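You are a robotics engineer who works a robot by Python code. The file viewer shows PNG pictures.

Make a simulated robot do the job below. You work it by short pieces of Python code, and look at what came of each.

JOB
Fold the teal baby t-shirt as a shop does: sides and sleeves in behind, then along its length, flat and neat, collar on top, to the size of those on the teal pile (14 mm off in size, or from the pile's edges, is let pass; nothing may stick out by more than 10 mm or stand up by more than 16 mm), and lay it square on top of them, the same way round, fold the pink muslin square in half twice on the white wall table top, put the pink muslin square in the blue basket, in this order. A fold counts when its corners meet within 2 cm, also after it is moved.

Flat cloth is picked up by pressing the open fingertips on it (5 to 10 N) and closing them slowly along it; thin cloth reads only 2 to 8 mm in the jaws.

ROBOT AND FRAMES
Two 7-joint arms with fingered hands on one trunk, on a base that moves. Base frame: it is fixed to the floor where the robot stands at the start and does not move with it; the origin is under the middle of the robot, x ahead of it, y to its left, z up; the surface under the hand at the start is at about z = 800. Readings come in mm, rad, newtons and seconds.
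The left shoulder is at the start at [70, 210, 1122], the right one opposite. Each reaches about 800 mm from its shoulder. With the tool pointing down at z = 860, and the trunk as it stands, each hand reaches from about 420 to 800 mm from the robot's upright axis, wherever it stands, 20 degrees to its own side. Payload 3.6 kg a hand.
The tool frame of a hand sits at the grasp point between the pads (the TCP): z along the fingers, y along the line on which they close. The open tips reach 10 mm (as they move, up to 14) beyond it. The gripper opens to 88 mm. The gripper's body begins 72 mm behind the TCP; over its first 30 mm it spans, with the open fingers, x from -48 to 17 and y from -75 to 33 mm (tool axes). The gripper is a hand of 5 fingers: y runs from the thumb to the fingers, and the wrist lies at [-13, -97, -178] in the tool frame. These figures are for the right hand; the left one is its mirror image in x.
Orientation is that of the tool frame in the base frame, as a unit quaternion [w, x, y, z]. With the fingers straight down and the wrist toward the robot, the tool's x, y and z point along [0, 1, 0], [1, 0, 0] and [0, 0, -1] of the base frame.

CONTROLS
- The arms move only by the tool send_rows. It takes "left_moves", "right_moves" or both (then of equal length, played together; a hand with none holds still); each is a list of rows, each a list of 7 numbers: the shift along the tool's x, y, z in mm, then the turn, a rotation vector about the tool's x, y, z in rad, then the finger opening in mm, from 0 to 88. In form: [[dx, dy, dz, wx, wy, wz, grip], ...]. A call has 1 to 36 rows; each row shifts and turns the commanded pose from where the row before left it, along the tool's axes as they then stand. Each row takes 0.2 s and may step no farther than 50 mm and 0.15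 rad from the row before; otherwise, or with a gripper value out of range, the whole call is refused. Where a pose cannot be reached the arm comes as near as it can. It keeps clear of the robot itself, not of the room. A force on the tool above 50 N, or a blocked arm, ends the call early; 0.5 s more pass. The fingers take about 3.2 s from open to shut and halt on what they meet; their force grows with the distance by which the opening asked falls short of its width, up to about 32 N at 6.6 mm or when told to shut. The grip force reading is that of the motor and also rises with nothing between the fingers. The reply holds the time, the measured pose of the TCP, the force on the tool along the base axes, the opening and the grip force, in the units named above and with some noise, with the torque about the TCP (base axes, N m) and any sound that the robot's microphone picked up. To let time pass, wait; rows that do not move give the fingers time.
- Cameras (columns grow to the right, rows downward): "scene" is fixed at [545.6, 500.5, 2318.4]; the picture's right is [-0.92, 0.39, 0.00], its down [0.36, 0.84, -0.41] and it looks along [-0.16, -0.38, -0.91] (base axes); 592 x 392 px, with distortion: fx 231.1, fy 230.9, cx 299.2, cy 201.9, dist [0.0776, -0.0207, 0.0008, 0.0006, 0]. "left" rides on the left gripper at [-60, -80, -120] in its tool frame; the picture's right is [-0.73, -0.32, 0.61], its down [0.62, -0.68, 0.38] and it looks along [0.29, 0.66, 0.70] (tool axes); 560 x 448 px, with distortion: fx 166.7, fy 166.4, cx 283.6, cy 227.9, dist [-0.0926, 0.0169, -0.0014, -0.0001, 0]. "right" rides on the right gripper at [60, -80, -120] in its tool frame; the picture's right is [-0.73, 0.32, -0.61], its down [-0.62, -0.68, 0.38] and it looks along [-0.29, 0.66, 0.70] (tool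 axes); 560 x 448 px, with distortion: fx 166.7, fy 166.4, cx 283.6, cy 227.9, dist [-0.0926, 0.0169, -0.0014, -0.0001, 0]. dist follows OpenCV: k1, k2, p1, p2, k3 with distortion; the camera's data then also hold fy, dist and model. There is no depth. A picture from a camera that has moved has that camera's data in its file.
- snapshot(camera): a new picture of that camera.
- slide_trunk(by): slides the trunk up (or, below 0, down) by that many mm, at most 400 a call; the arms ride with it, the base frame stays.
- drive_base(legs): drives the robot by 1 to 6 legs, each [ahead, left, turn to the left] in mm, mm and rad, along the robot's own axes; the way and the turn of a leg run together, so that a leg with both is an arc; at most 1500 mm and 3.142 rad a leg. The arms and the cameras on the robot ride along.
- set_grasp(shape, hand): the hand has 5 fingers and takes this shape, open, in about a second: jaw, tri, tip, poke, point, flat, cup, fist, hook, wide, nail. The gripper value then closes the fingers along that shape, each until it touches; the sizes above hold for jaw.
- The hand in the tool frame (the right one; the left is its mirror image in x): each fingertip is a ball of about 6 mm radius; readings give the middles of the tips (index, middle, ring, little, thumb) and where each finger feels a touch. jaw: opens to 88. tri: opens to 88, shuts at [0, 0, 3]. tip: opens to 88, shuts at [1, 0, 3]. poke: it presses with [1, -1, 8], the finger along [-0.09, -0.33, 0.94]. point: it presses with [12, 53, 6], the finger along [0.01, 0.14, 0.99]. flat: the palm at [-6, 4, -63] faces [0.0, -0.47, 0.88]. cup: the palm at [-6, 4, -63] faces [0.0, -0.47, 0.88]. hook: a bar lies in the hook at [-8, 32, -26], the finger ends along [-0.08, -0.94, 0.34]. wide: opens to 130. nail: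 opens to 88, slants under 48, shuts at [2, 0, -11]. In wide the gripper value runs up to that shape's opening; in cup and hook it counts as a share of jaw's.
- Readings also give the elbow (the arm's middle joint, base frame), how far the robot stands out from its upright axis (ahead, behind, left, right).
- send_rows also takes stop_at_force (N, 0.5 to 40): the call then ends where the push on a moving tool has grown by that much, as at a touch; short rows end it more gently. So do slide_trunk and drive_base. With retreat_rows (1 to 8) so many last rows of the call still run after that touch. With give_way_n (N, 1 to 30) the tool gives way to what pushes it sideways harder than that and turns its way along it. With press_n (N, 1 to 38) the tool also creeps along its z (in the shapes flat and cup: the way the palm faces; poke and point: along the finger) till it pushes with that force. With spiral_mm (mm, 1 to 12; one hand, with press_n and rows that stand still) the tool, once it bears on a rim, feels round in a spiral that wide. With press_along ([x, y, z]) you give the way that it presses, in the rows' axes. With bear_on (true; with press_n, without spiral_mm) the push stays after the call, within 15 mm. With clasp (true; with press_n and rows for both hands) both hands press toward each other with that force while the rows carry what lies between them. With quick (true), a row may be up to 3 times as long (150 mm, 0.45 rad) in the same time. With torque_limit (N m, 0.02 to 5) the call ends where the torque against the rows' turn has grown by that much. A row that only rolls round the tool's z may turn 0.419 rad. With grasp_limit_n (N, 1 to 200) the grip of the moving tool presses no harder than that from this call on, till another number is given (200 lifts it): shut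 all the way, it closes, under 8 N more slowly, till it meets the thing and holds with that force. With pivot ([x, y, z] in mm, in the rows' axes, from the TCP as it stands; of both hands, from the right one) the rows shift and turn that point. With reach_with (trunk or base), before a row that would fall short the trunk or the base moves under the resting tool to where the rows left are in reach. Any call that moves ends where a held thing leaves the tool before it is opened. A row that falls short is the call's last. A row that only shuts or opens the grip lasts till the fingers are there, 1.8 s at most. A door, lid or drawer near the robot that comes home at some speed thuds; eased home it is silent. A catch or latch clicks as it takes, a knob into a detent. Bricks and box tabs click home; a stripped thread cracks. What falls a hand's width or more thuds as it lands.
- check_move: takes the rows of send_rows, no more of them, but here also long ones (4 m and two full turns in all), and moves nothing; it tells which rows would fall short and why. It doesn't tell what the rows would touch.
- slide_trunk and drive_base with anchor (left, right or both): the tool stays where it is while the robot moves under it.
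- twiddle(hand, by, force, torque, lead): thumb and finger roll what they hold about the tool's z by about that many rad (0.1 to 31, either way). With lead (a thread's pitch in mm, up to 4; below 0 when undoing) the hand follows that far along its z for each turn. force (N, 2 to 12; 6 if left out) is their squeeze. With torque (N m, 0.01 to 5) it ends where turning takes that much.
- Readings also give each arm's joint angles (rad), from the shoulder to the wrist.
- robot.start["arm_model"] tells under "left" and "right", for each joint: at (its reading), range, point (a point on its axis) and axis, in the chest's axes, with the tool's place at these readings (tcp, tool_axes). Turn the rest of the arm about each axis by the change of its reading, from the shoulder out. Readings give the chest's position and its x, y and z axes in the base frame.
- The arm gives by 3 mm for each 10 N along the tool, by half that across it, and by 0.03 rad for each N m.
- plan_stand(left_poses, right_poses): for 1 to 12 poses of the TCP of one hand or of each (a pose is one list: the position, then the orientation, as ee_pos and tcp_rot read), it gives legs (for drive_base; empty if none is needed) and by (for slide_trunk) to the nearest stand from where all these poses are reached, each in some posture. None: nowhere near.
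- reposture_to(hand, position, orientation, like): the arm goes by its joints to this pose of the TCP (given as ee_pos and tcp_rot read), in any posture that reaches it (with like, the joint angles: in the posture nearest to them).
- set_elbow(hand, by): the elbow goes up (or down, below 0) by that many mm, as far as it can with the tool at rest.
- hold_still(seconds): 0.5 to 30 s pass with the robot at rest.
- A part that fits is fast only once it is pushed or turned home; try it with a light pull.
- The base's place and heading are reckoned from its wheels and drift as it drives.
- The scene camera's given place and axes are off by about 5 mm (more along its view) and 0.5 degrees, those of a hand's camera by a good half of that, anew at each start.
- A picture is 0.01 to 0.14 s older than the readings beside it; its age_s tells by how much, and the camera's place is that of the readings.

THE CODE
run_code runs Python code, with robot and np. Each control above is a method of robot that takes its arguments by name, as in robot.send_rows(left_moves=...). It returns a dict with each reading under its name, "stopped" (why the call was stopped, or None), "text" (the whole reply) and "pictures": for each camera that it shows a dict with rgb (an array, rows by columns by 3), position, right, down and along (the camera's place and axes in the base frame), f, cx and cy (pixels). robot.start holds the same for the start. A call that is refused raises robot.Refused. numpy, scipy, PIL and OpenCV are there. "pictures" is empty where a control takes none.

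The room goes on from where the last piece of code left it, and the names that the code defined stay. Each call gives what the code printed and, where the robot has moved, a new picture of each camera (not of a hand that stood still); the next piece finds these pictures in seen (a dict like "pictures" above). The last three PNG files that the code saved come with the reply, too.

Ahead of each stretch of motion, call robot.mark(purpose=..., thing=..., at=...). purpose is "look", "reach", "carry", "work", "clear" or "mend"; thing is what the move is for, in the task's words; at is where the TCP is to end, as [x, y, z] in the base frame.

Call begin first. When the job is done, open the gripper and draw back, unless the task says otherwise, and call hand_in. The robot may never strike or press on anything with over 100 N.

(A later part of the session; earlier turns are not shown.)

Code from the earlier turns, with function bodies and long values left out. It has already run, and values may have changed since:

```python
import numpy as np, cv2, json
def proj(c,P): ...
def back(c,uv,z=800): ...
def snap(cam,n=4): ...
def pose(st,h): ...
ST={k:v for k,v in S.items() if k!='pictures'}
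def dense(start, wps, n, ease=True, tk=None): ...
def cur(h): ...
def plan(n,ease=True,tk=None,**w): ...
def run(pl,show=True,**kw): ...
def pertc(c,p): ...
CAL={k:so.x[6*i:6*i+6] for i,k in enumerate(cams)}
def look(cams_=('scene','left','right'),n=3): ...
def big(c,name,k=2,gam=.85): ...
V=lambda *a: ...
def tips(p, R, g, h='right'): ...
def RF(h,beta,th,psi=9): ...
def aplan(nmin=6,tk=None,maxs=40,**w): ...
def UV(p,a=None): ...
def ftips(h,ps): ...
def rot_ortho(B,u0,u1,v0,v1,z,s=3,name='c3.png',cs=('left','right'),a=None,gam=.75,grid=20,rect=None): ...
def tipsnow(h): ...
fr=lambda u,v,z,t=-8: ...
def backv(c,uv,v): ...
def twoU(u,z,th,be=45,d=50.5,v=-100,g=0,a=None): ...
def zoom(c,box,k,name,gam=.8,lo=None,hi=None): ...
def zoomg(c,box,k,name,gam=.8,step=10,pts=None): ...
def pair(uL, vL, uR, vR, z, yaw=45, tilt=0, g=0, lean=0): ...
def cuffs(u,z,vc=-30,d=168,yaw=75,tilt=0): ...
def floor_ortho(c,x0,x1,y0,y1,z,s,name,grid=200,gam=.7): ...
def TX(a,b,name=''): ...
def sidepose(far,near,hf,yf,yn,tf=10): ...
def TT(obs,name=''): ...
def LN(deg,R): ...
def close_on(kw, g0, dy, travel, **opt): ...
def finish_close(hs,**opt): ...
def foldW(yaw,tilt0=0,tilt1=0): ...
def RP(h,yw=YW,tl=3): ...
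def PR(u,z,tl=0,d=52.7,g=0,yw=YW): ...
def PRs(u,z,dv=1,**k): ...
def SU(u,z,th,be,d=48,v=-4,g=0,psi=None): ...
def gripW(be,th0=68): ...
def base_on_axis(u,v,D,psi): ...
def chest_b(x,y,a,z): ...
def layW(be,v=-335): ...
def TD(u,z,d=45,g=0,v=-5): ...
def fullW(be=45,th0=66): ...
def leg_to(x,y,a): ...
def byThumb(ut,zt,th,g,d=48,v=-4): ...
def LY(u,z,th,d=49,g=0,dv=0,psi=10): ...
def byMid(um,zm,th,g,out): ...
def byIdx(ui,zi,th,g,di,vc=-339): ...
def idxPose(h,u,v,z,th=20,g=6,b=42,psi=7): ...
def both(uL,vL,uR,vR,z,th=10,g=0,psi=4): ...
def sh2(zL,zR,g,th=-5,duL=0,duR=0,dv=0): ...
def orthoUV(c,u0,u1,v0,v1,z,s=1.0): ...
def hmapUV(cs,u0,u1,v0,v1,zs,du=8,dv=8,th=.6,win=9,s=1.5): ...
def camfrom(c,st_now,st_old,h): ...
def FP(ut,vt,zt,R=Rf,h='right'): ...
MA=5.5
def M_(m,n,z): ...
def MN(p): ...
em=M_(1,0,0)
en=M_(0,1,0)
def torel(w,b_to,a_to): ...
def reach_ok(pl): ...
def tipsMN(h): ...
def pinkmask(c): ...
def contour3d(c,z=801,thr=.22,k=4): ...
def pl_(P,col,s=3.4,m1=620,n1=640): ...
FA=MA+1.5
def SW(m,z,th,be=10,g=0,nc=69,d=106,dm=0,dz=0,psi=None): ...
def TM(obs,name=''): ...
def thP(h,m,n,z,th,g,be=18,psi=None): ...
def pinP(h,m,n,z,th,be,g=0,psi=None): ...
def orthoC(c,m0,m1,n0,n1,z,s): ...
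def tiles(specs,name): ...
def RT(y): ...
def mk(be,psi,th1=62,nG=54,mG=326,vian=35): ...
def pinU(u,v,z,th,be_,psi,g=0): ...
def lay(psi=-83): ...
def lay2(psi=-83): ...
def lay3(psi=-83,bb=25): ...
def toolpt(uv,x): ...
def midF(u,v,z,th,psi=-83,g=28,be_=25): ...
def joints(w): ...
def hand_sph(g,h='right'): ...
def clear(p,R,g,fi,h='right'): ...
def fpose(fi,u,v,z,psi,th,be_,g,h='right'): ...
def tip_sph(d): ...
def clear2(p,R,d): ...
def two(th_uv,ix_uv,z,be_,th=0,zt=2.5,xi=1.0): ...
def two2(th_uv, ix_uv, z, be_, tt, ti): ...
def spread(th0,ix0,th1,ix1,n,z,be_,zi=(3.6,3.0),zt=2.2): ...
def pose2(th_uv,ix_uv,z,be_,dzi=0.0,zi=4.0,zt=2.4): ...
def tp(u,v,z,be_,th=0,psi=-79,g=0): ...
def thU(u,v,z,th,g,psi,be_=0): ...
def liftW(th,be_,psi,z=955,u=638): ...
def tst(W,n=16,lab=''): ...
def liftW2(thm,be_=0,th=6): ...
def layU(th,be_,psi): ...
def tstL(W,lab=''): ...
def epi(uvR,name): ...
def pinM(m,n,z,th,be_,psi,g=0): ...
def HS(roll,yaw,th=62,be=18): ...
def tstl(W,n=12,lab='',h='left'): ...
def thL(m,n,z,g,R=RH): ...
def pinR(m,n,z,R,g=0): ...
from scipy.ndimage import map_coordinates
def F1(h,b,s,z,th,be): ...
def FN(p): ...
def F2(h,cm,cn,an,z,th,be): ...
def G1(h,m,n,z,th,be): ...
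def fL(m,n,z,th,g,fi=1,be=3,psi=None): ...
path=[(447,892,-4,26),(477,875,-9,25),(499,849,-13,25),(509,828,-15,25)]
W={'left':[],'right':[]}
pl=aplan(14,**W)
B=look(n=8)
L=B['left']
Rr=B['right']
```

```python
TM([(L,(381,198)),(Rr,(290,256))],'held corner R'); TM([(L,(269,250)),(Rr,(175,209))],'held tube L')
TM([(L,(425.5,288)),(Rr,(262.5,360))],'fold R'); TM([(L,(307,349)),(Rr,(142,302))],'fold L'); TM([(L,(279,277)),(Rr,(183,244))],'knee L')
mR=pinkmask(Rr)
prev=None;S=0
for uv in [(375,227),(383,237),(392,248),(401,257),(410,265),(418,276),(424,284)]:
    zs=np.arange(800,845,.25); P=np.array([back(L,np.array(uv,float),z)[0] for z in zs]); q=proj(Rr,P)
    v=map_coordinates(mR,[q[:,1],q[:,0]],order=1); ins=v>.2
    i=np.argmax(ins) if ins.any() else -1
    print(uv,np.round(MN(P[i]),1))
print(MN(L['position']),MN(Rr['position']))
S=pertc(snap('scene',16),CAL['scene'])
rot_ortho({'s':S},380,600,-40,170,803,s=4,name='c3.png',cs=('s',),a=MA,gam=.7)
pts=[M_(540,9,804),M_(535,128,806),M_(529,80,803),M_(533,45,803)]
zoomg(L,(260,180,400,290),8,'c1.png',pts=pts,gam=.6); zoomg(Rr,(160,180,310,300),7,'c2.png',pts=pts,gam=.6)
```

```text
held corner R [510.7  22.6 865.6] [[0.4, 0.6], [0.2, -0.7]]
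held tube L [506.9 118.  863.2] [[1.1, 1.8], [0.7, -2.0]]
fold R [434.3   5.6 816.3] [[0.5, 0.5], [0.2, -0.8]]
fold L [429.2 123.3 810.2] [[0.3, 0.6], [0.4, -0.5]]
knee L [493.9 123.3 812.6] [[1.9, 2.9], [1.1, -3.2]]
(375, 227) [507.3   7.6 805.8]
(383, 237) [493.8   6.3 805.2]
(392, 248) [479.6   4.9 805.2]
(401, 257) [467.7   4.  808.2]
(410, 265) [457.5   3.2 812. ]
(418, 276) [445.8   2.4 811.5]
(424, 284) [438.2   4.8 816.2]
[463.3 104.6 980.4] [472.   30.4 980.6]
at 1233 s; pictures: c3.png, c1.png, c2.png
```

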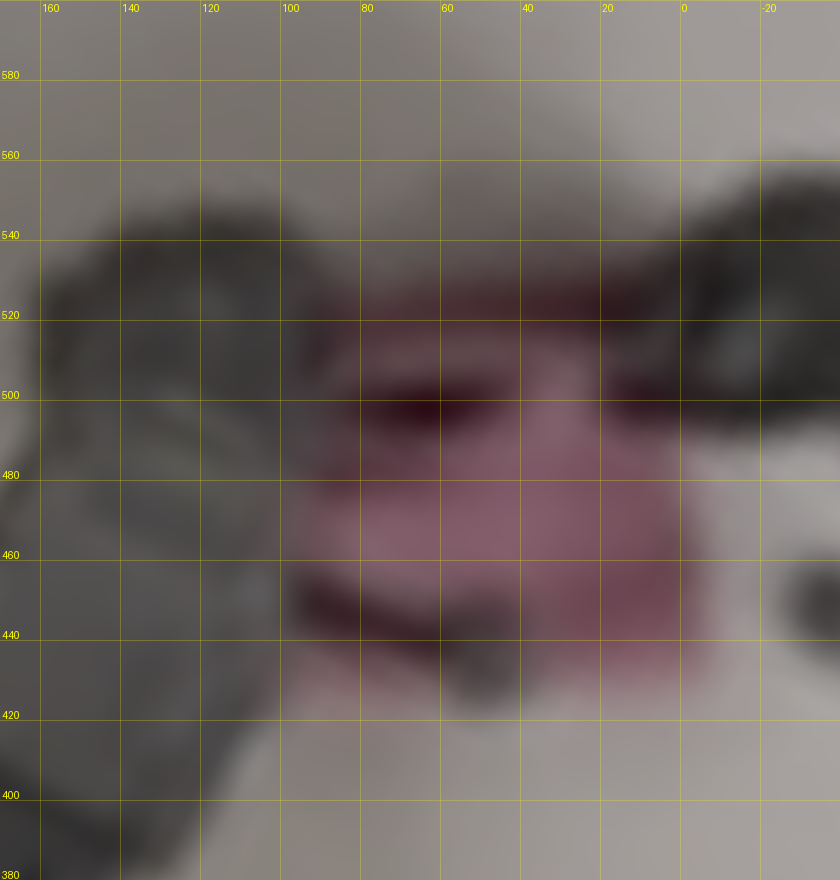

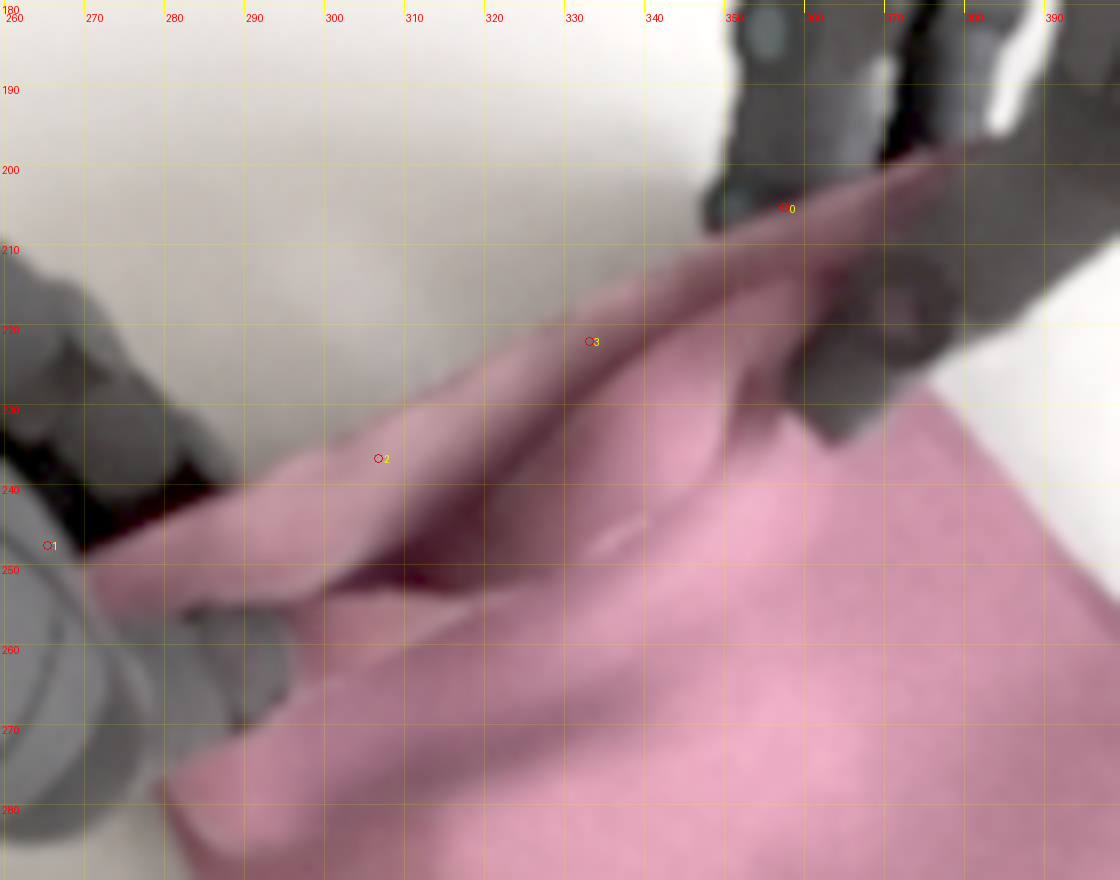

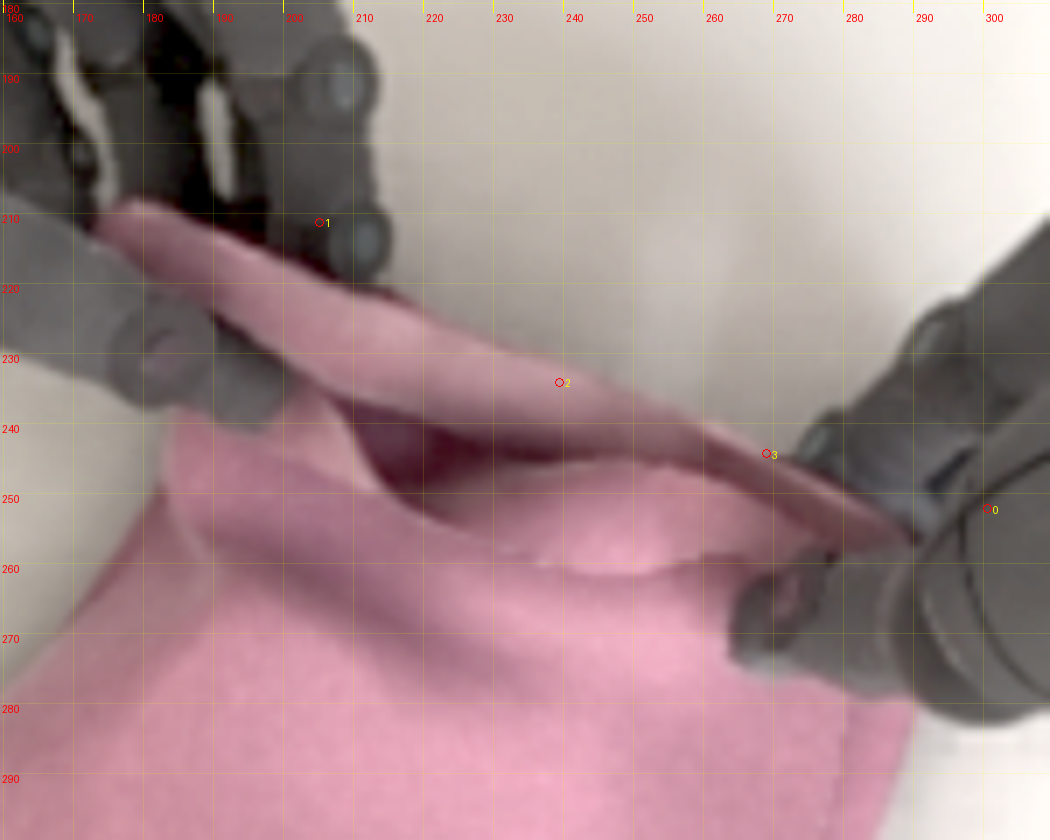

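```python
path=[(478,866,-9,25),(440,884,-3,26),(402,880,4,26),(432,878,-2,26),(462,865,-8,25),(483,844,-13,25),(494,827,-15,25)]
W={'left':[],'right':[]}
for i,(m,z,th,be) in enumerate(path):
    W['left'].append(pinP('left',m-3,108,z,th,be,psi=FA)); W['right'].append(pinP('right',m+4,29.5,z,th,be,psi=FA))
pl=aplan(14,**{h:W[h][:3] for h in W})
pl2={h:dense(W[h][2],W[h][3:],14,True,None) for h in W}
pl={h:pl[h]+pl2[h] for h in W}
assert reach_ok(pl)
r=run(pl)
print(tipsMN('left'),tipsMN('right'),ST['right_fingertips'])
B=look(n=8); L=B['left']; Rr=B['right']
rot_ortho(B,380,600,-40,170,803,s=2.6,name='c3.png',cs=('left','right'),a=MA)
zoomg(L,(260,180,470,390),5,'c1.png'); zoomg(Rr,(100,180,310,390),5,'c2.png')
```

```text
t 1239.2 stopped None
  left [478.7, 156.5, 830.3] F [1.4, -1.0, -0.8] open 6.1 ff 8.4 elbow [140.0, 344.0, 991.0]
  right [493.2, 75.2, 830.8] F [0.1, 0.9, 0.7] open 0.0 ff 3.5 elbow [246.0, -215.0, 1085.0]
  err left [-0.3  0.4  0.2] deg 0.4
  err right [-0.7 -0.5  0.7] deg 0.4
[[498.0, 104.0, 828.1], [496.9, 116.6, 823.2], [491.0, 130.3, 819.6], [492.9, 146.6, 823.0], [486.4, 109.3, 831.0]] [[499.8, 33.9, 829.2], [497.4, 21.2, 822.1], [495.5, 6.5, 822.3], [498.3, -9.7, 825.8], [487.0, 29.1, 830.0]] [[5.2, 2.2, 3.6], [-9.4, 1.4, 5.2], [-22.8, -1.0, -0.6], [-36.0, 0.4, -11.0], [0.1, -10.5, 4.1]]
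at 1239 s; pictures: scene, right, left, c3.png, c1.png, c2.png
```

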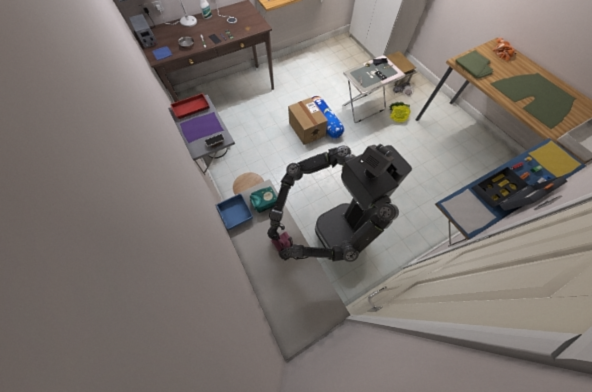

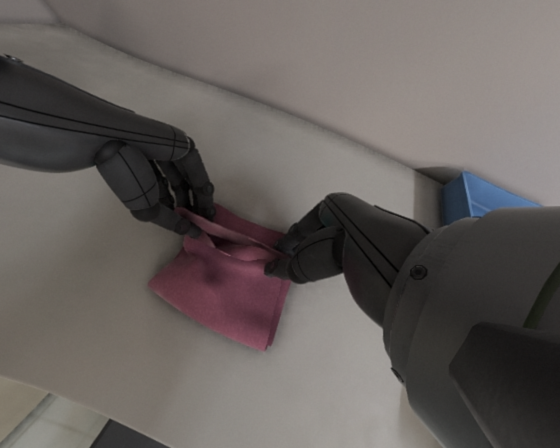

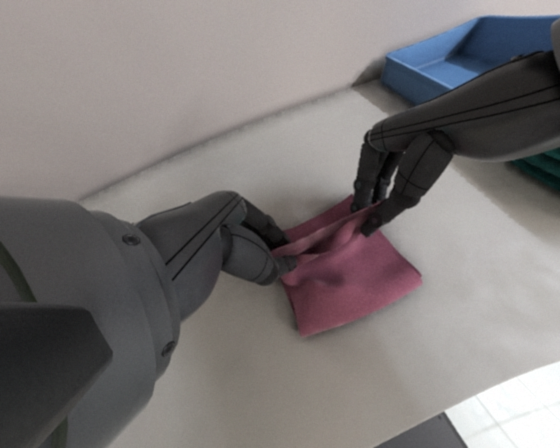

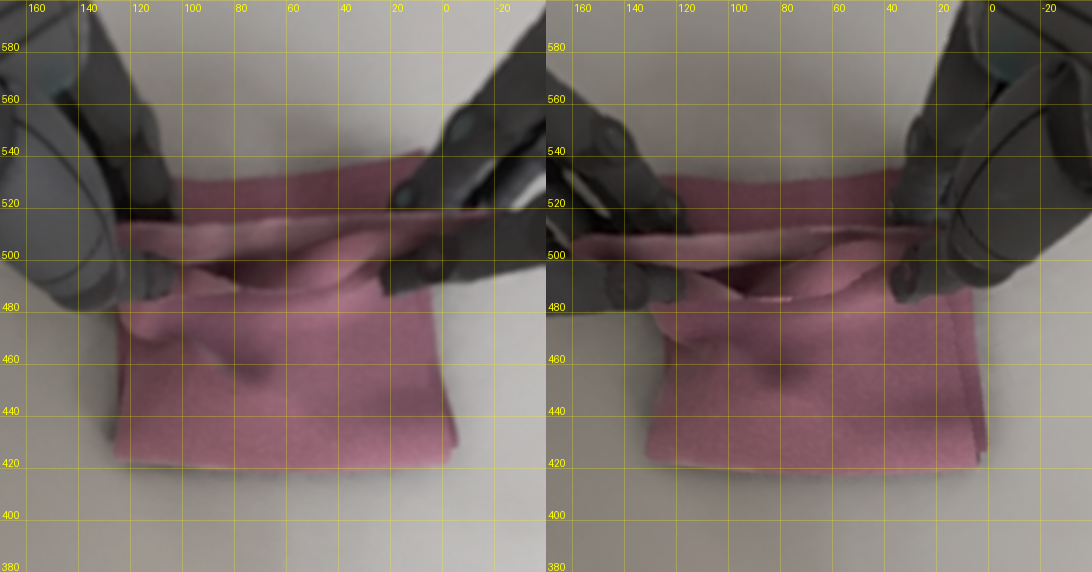

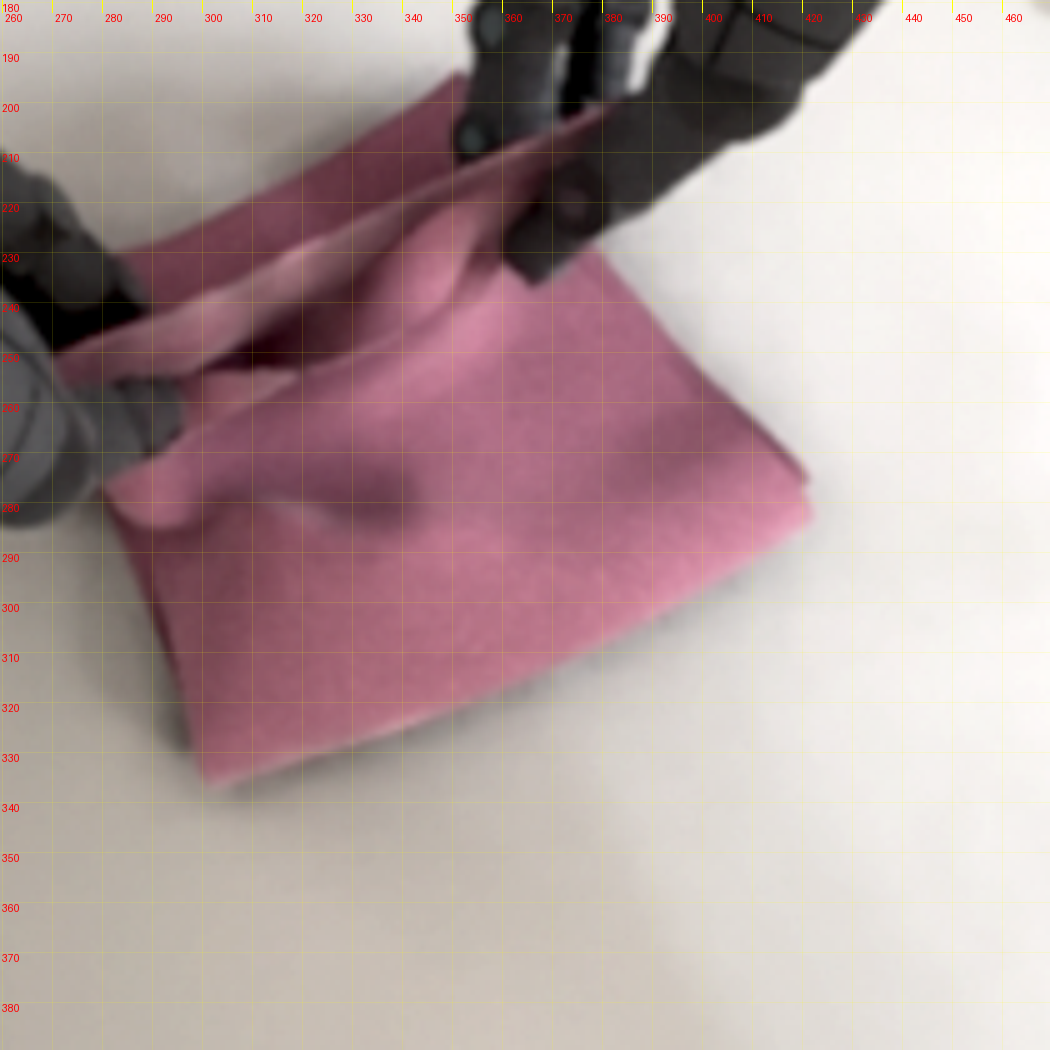

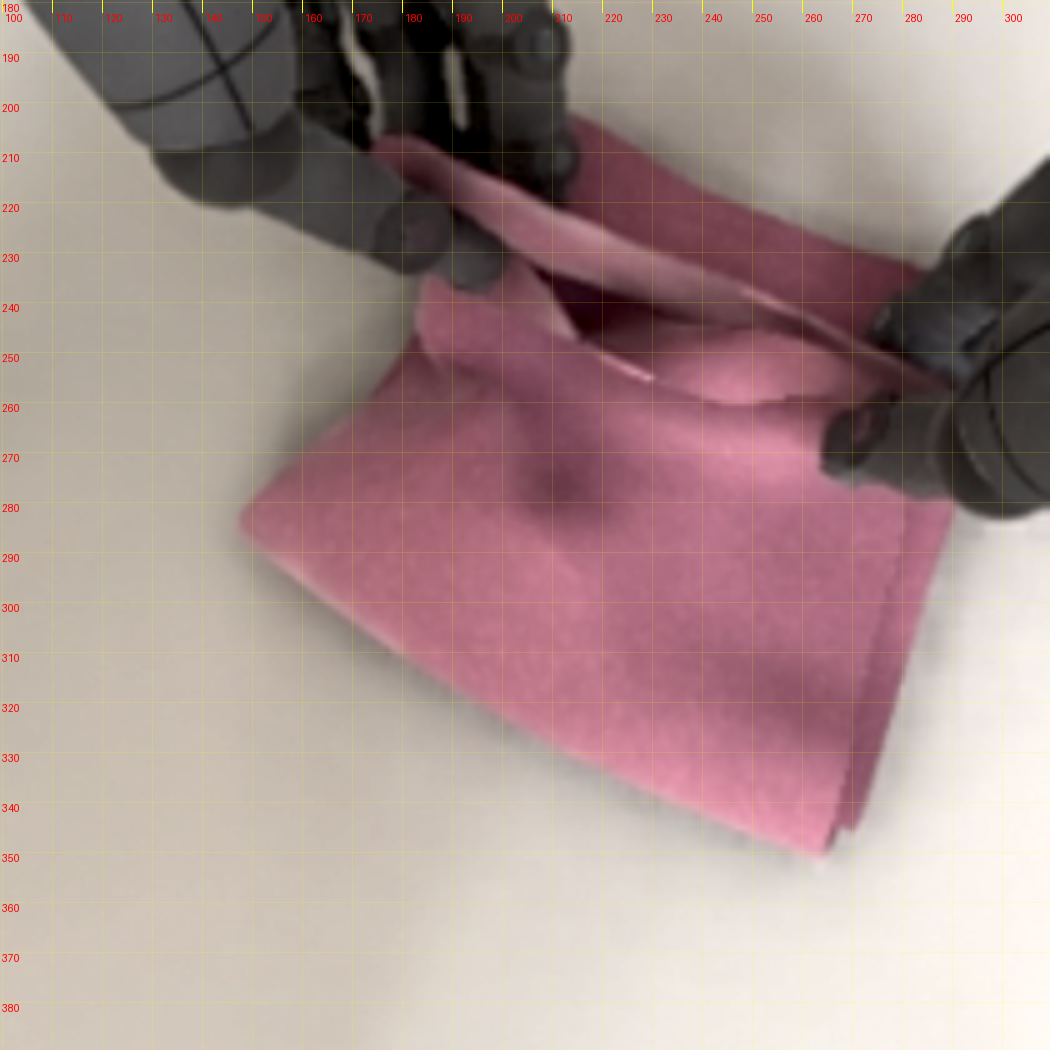

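```python
pl={}
for h,s in (('left',1),('right',-1)):
    p,R,_=cur(h)
    b=p+em*1-V(0,0,1.5)
    q=[(p+(b-p)*k/2,R,0) for k in (1,2)]
    for k in range(6): q.append((b+em*min(15,3.0*k)+V(0,0,1.3*k),R,30))
    last=q[-1]
    R2=RF(h,25,-9,FA)
    q+=dense(last,[(last[0]+em*16+V(0,0,0),R,30),(last[0]+em*34+V(0,0,0)+en*s*1,R2,30)],9,True,None)
    pl[h]=q
assert reach_ok(pl)
for h in pl: print([(int(MN(tips(*x,h))[4,0]),int(tips(*x,h)[4,2]),int(tips(*x,h)[:4,2].min())) for x in pl[h]])
robot.mark(purpose='clear',thing='pink muslin square',at=pl['right'][-1][0].round().tolist())
r=run(pl)
print(tipsMN('left'),tipsMN('right'))
B=look(n=8); L=B['left']; Rr=B['right']
rot_ortho(B,400,600,-30,160,805,s=3,name='c3.png',cs=('left','right'),a=MA)
zoomg(L,(260,180,470,390),5,'c1.png'); zoomg(Rr,(100,180,310,390),5,'c2.png')
```

```text
[(484, 829, 817), (485, 829, 817), (470, 833, 813), (473, 834, 814), (476, 835, 815), (479, 837, 817), (482, 838, 818), (485, 839, 819), (487, 839, 819), (491, 839, 819), (498, 839, 819), (504, 839, 819), (511, 838, 820), (515, 838, 821), (518, 837, 821), (519, 837, 821), (519, 837, 821)]
[(491, 830, 818), (491, 829, 817), (477, 833, 813), (480, 834, 815), (483, 836, 816), (486, 837, 817), (489, 838, 819), (492, 840, 820), (494, 840, 820), (498, 840, 820), (504, 840, 820), (511, 839, 820), (517, 839, 821), (522, 838, 821), (524, 838, 822), (525, 837, 822), (526, 837, 822)]
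t 1244.7 stopped None
  left [528.4, 162.1, 835.4] F [1.2, -0.2, -1.1] open 28.2 ff 0.1 elbow [162.0, 319.0, 1013.0]
  right [543.6, 78.5, 835.5] F [-0.6, 0.7, 0.8] open 30.3 ff 0.1 elbow [249.0, -181.0, 1080.0]
  err left [ 0.  -0.2  0.1] deg 0.4
  err right [ 0.5 -0.5 -0.3] deg 0.4
[[562.1, 105.3, 830.9], [561.0, 119.1, 824.5], [560.0, 131.7, 822.0], [562.2, 148.0, 825.6], [519.4, 109.0, 835.8]] [[568.8, 31.9, 831.4], [568.3, 19.7, 825.9], [568.0, 6.0, 822.9], [570.7, -10.1, 825.8], [526.8, 26.1, 836.8]]
at 1245 s; pictures: scene, right, left, c3.png, c1.png, c2.png
```

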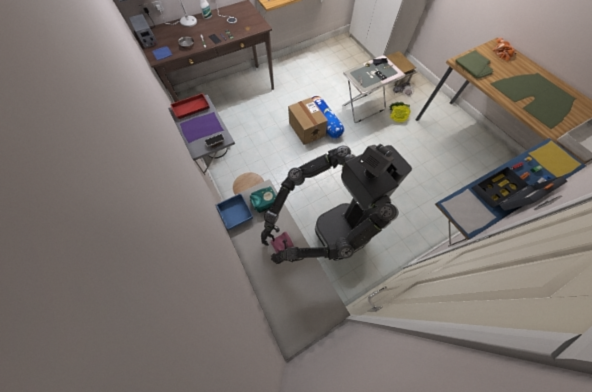

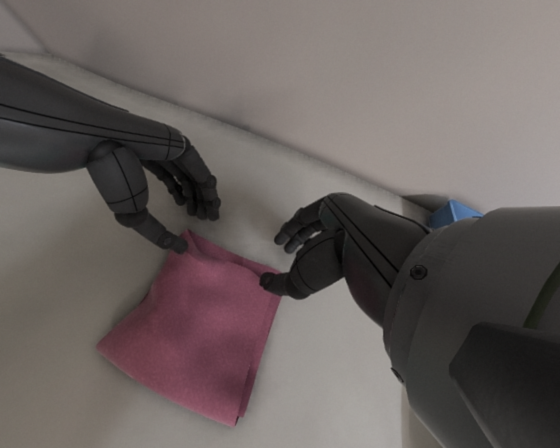

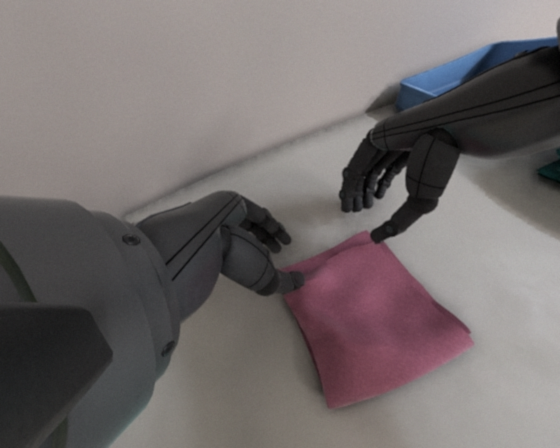

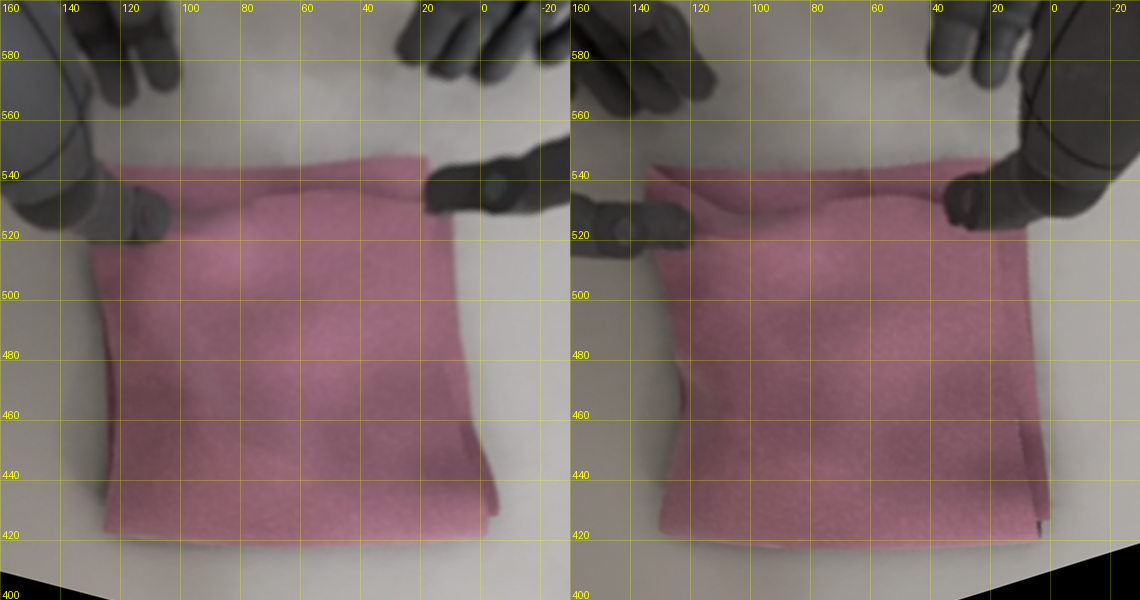

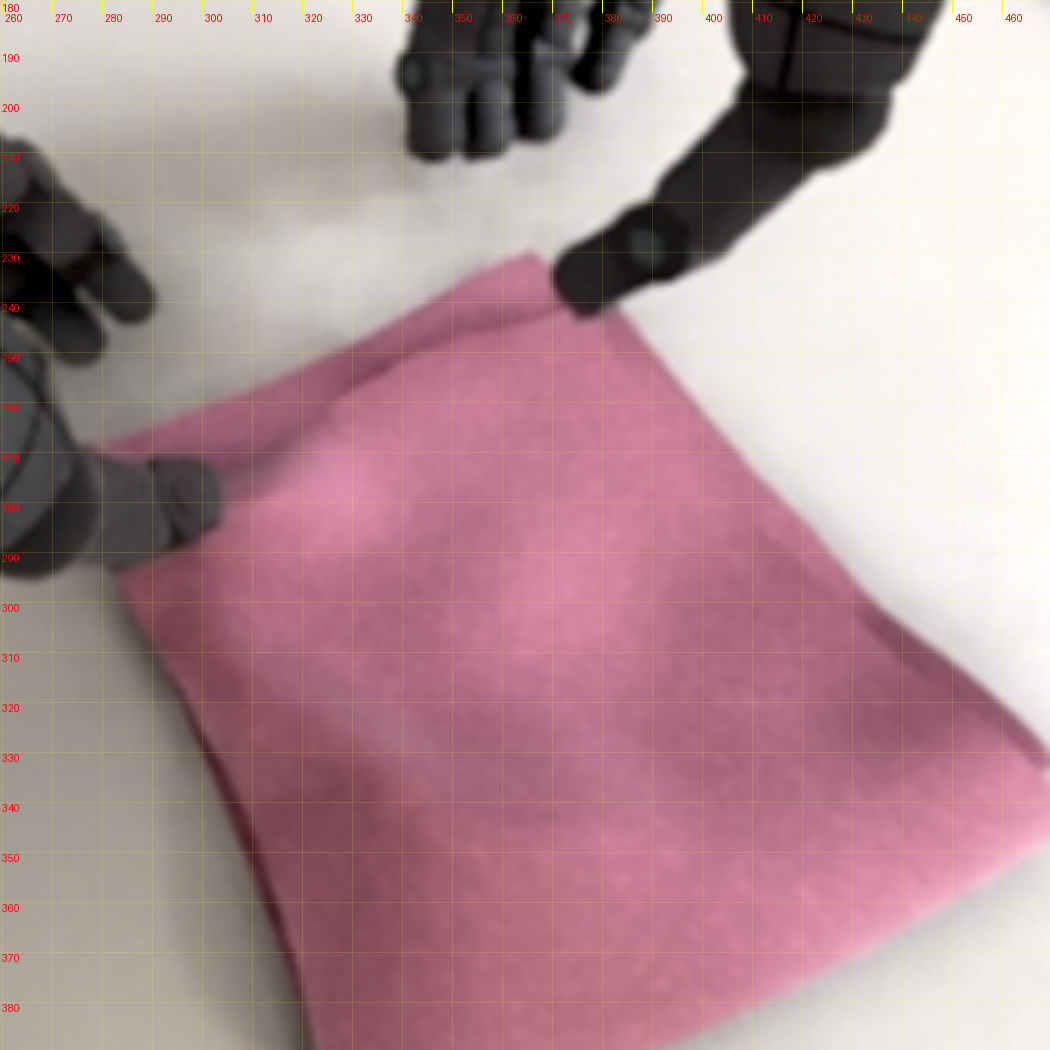

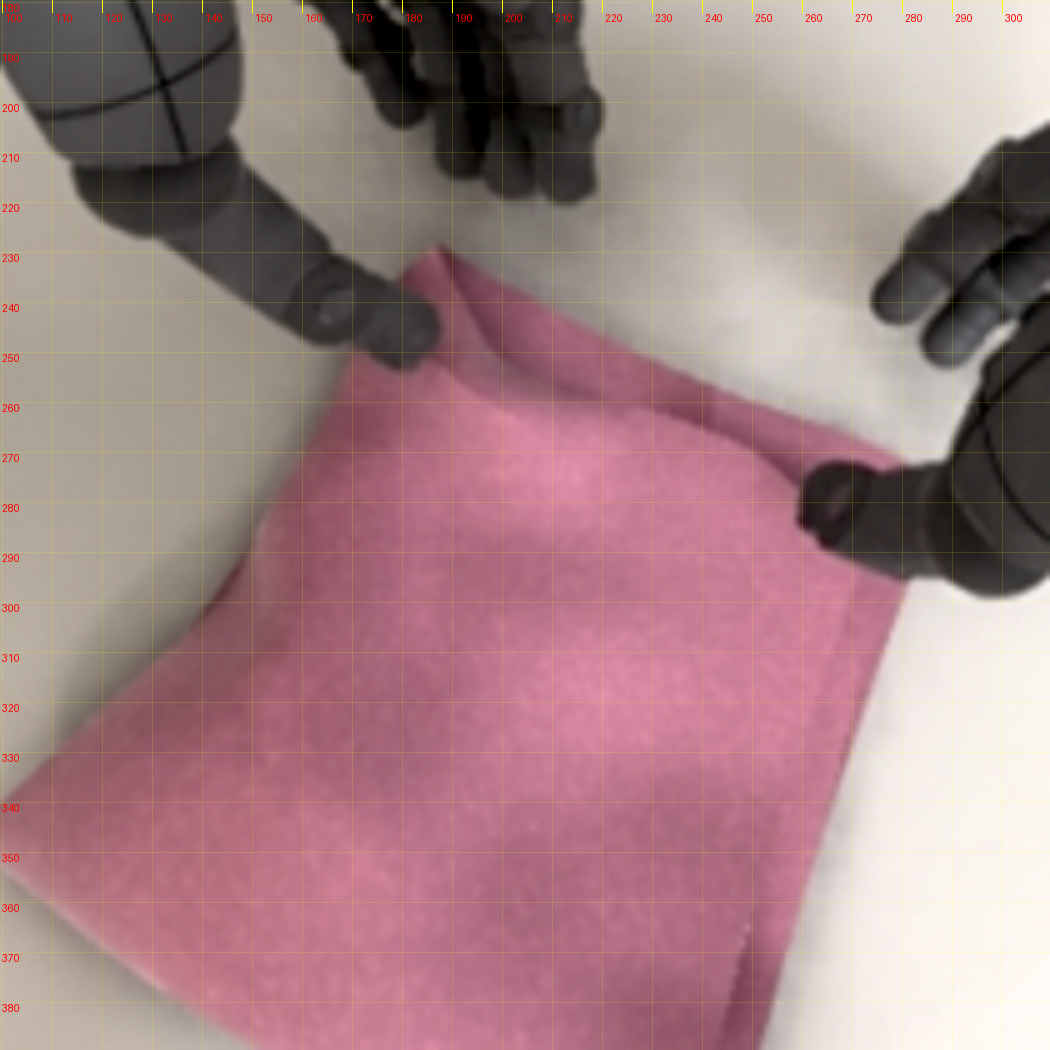

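```python
W={}
for h,s in (('left',1),('right',-1)):
    p,R,_=cur(h)
    W[h]=[(p+V(0,0,22)+en*s*10,R,30),(p-em*(5 if h=='left' else 0)+V(0,0,45)+en*s*(32 if h=='left' else 45),RF(h,20,0,FA),32 if h=='left' else 40)]
pl=aplan(8,**W); assert reach_ok(pl)
r=run(pl)
B=look(n=12); L=B['left']; Rr=B['right']
rot_ortho(B,400,580,-30,160,806,s=3,name='c3.png',cs=('left','right'),a=MA)
tiles([[(L,505,565,-10,50,806,9),(Rr,505,565,-10,50,806,9)],[(L,505,565,90,150,808,9),(Rr,505,565,90,150,808,9)]],'c1.png')
for c in (L,Rr): print(proj(c,np.array([M_(541,12,806),M_(538,128,808)])).round())
```

```text
t 1246.9 stopped None
  left [520.2, 193.7, 880.2] F [1.1, -0.5, -0.3] open 29.9 ff 0.1 elbow [143.0, 366.0, 1007.0]
  right [547.6, 33.6, 881.2] F [-0.5, 1.1, 0.6] open 39.4 ff 0.1 elbow [246.0, -243.0, 1112.0]
  err left [-0.2  0.2 -0.2] deg 0.3
  err right [-0.3 -0.1  0.7] deg 0.5
[[394. 236.]
 [314. 276.]]
[[236. 277.]
 [155. 233.]]
at 1247 s; pictures: scene, right, left, c3.png, t.png, c1.png
```

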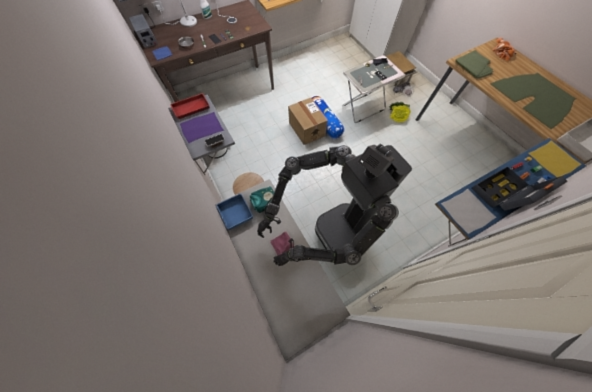

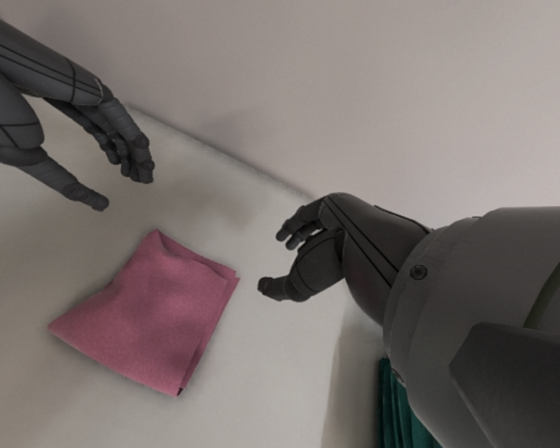

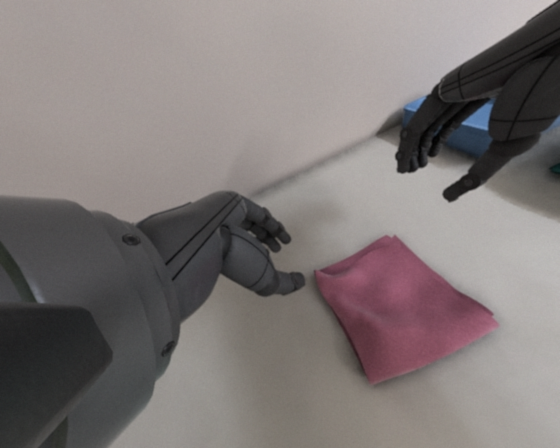

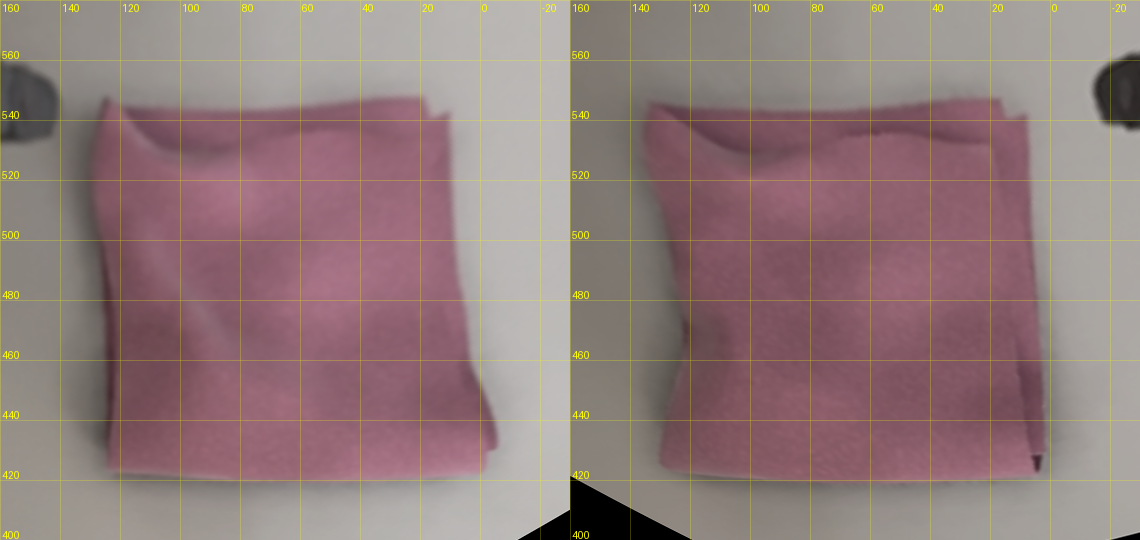

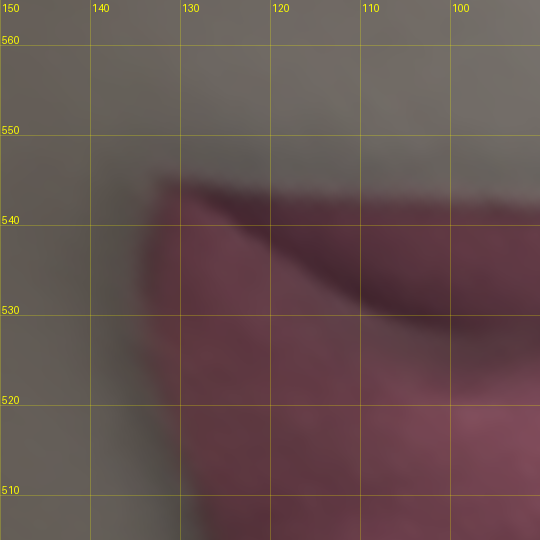

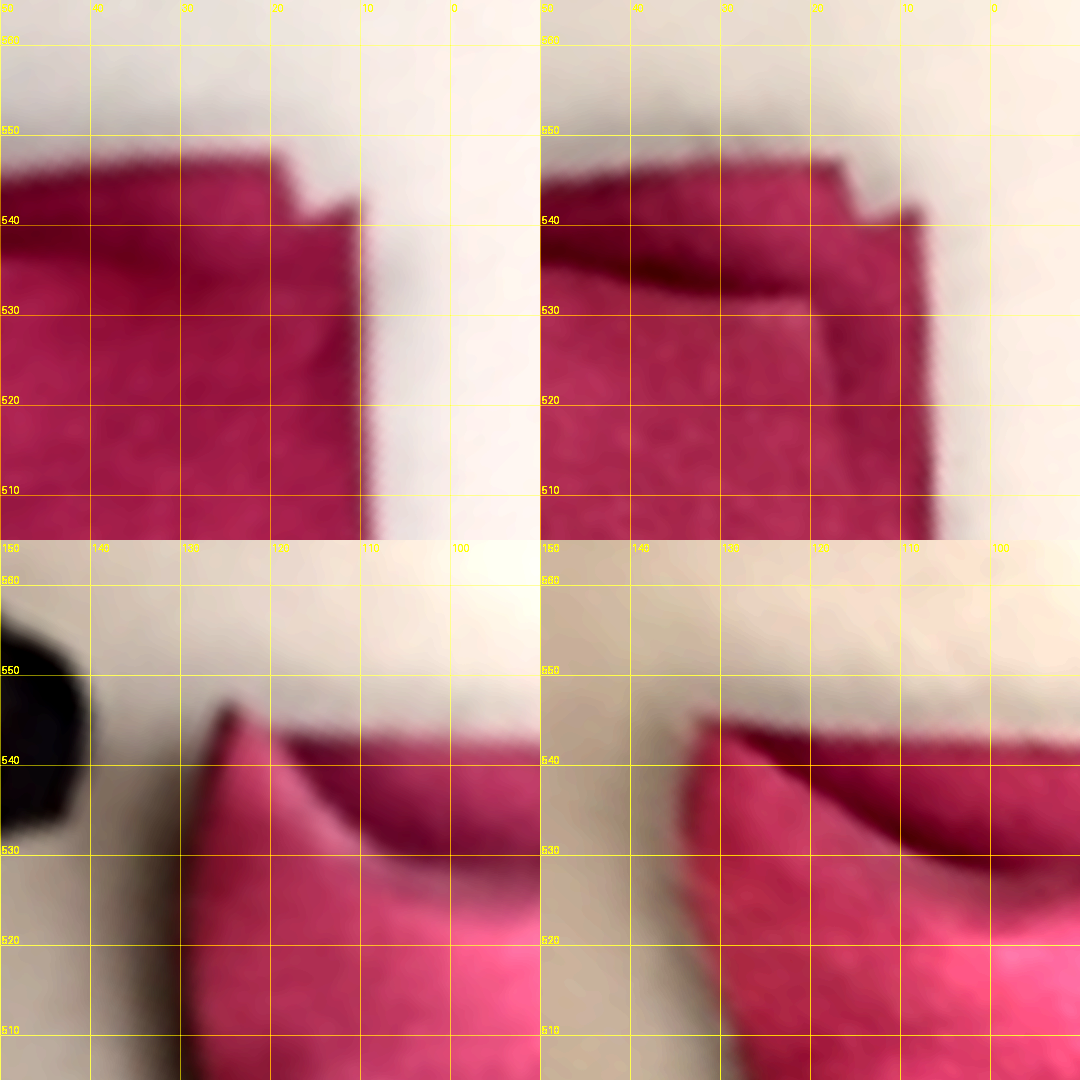

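```python
st_=(M_(487,72,826),RT(MA),40)
obs=SW(285,880,36,24,30,nc=62,d=135)['left']
pl=aplan(12,right=[(M_(512,32,868),RF('right',8,0,MA),40),st_],left=[(M_(410,190,905),RF('left',24,15,FA),30),obs],tk=[0,.55,1])
print(len(pl['left']),[int(np.linalg.norm(a[0]+a[1]@V(-60,-80,-120)-b[0]-b[1]@V(60,-80,-120))) for a,b in zip(pl['left'],pl['right'])])
print(np.round(MN(tips(*st_))).tolist())
assert reach_ok(pl)
robot.mark(purpose='reach',thing='pink muslin square',at=M_(487,72,815).round().tolist())
r=run(pl)
z=pose(ST,'right')[0][2]
pl=plan(16,right=[(M_(380,70,z),RT(MA+1),40)])
pl['right']=[cur('right')]*7+pl['right']
assert reach_ok(pl)
robot.mark(purpose='work',thing='pink muslin square, bring its spine over the table edge',at=M_(380,70,815).round().tolist())
r=run(pl,press_n=5)
print(tipsMN('right'))
B=look(n=6); L=B['left']; Rr=B['right']
rot_ortho(B,280,480,-40,170,805,s=2.6,name='c3.png',cs=('left','right','scene'),a=MA)
big(L,'c1.png'); big(Rr,'c2.png')
```

```text
12 [131, 132, 134, 139, 150, 165, 187, 214, 238, 255, 266, 272]
[[513.0, 76.0, 823.0], [513.0, 63.0, 823.0], [514.0, 50.0, 826.0], [515.0, 36.0, 837.0], [460.0, 72.0, 824.0]]
t 1250.8 stopped None
  left [262.7, 222.8, 880.8] F [2.1, -1.1, 0.3] open 28.9 ff 0.2 elbow [-157.0, 454.0, 941.0]
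  right [477.8, 117.9, 826.4] F [-0.7, 0.3, 1.0] open 39.4 ff 0.0 elbow [255.0, -155.0, 1098.0]
  err right [-0.1 -0.4  0.4] deg 0.5
  err left [ 1.4 -0.3  0.8] deg 0.2
t 1255.9 stopped None
  left [262.4, 222.7, 880.9] F [2.3, -1.2, 0.2] open 28.9 ff 0.1 elbow [-157.0, 454.0, 941.0]
  right [371.4, 106.8, 811.6] F [0.3, 0.5, 6.8] open 40.1 ff 0.1 elbow [248.0, -194.0, 1079.0]
  err right [ -0.1   0.7 -14.8] deg 0.4
[[406.4, 76.0, 808.9], [406.4, 61.8, 808.9], [406.7, 48.6, 812.1], [408.3, 35.7, 822.1], [352.6, 70.1, 808.9]]
at 1256 s; pictures: scene, right, left, c3.png, c1.png, c2.png
```

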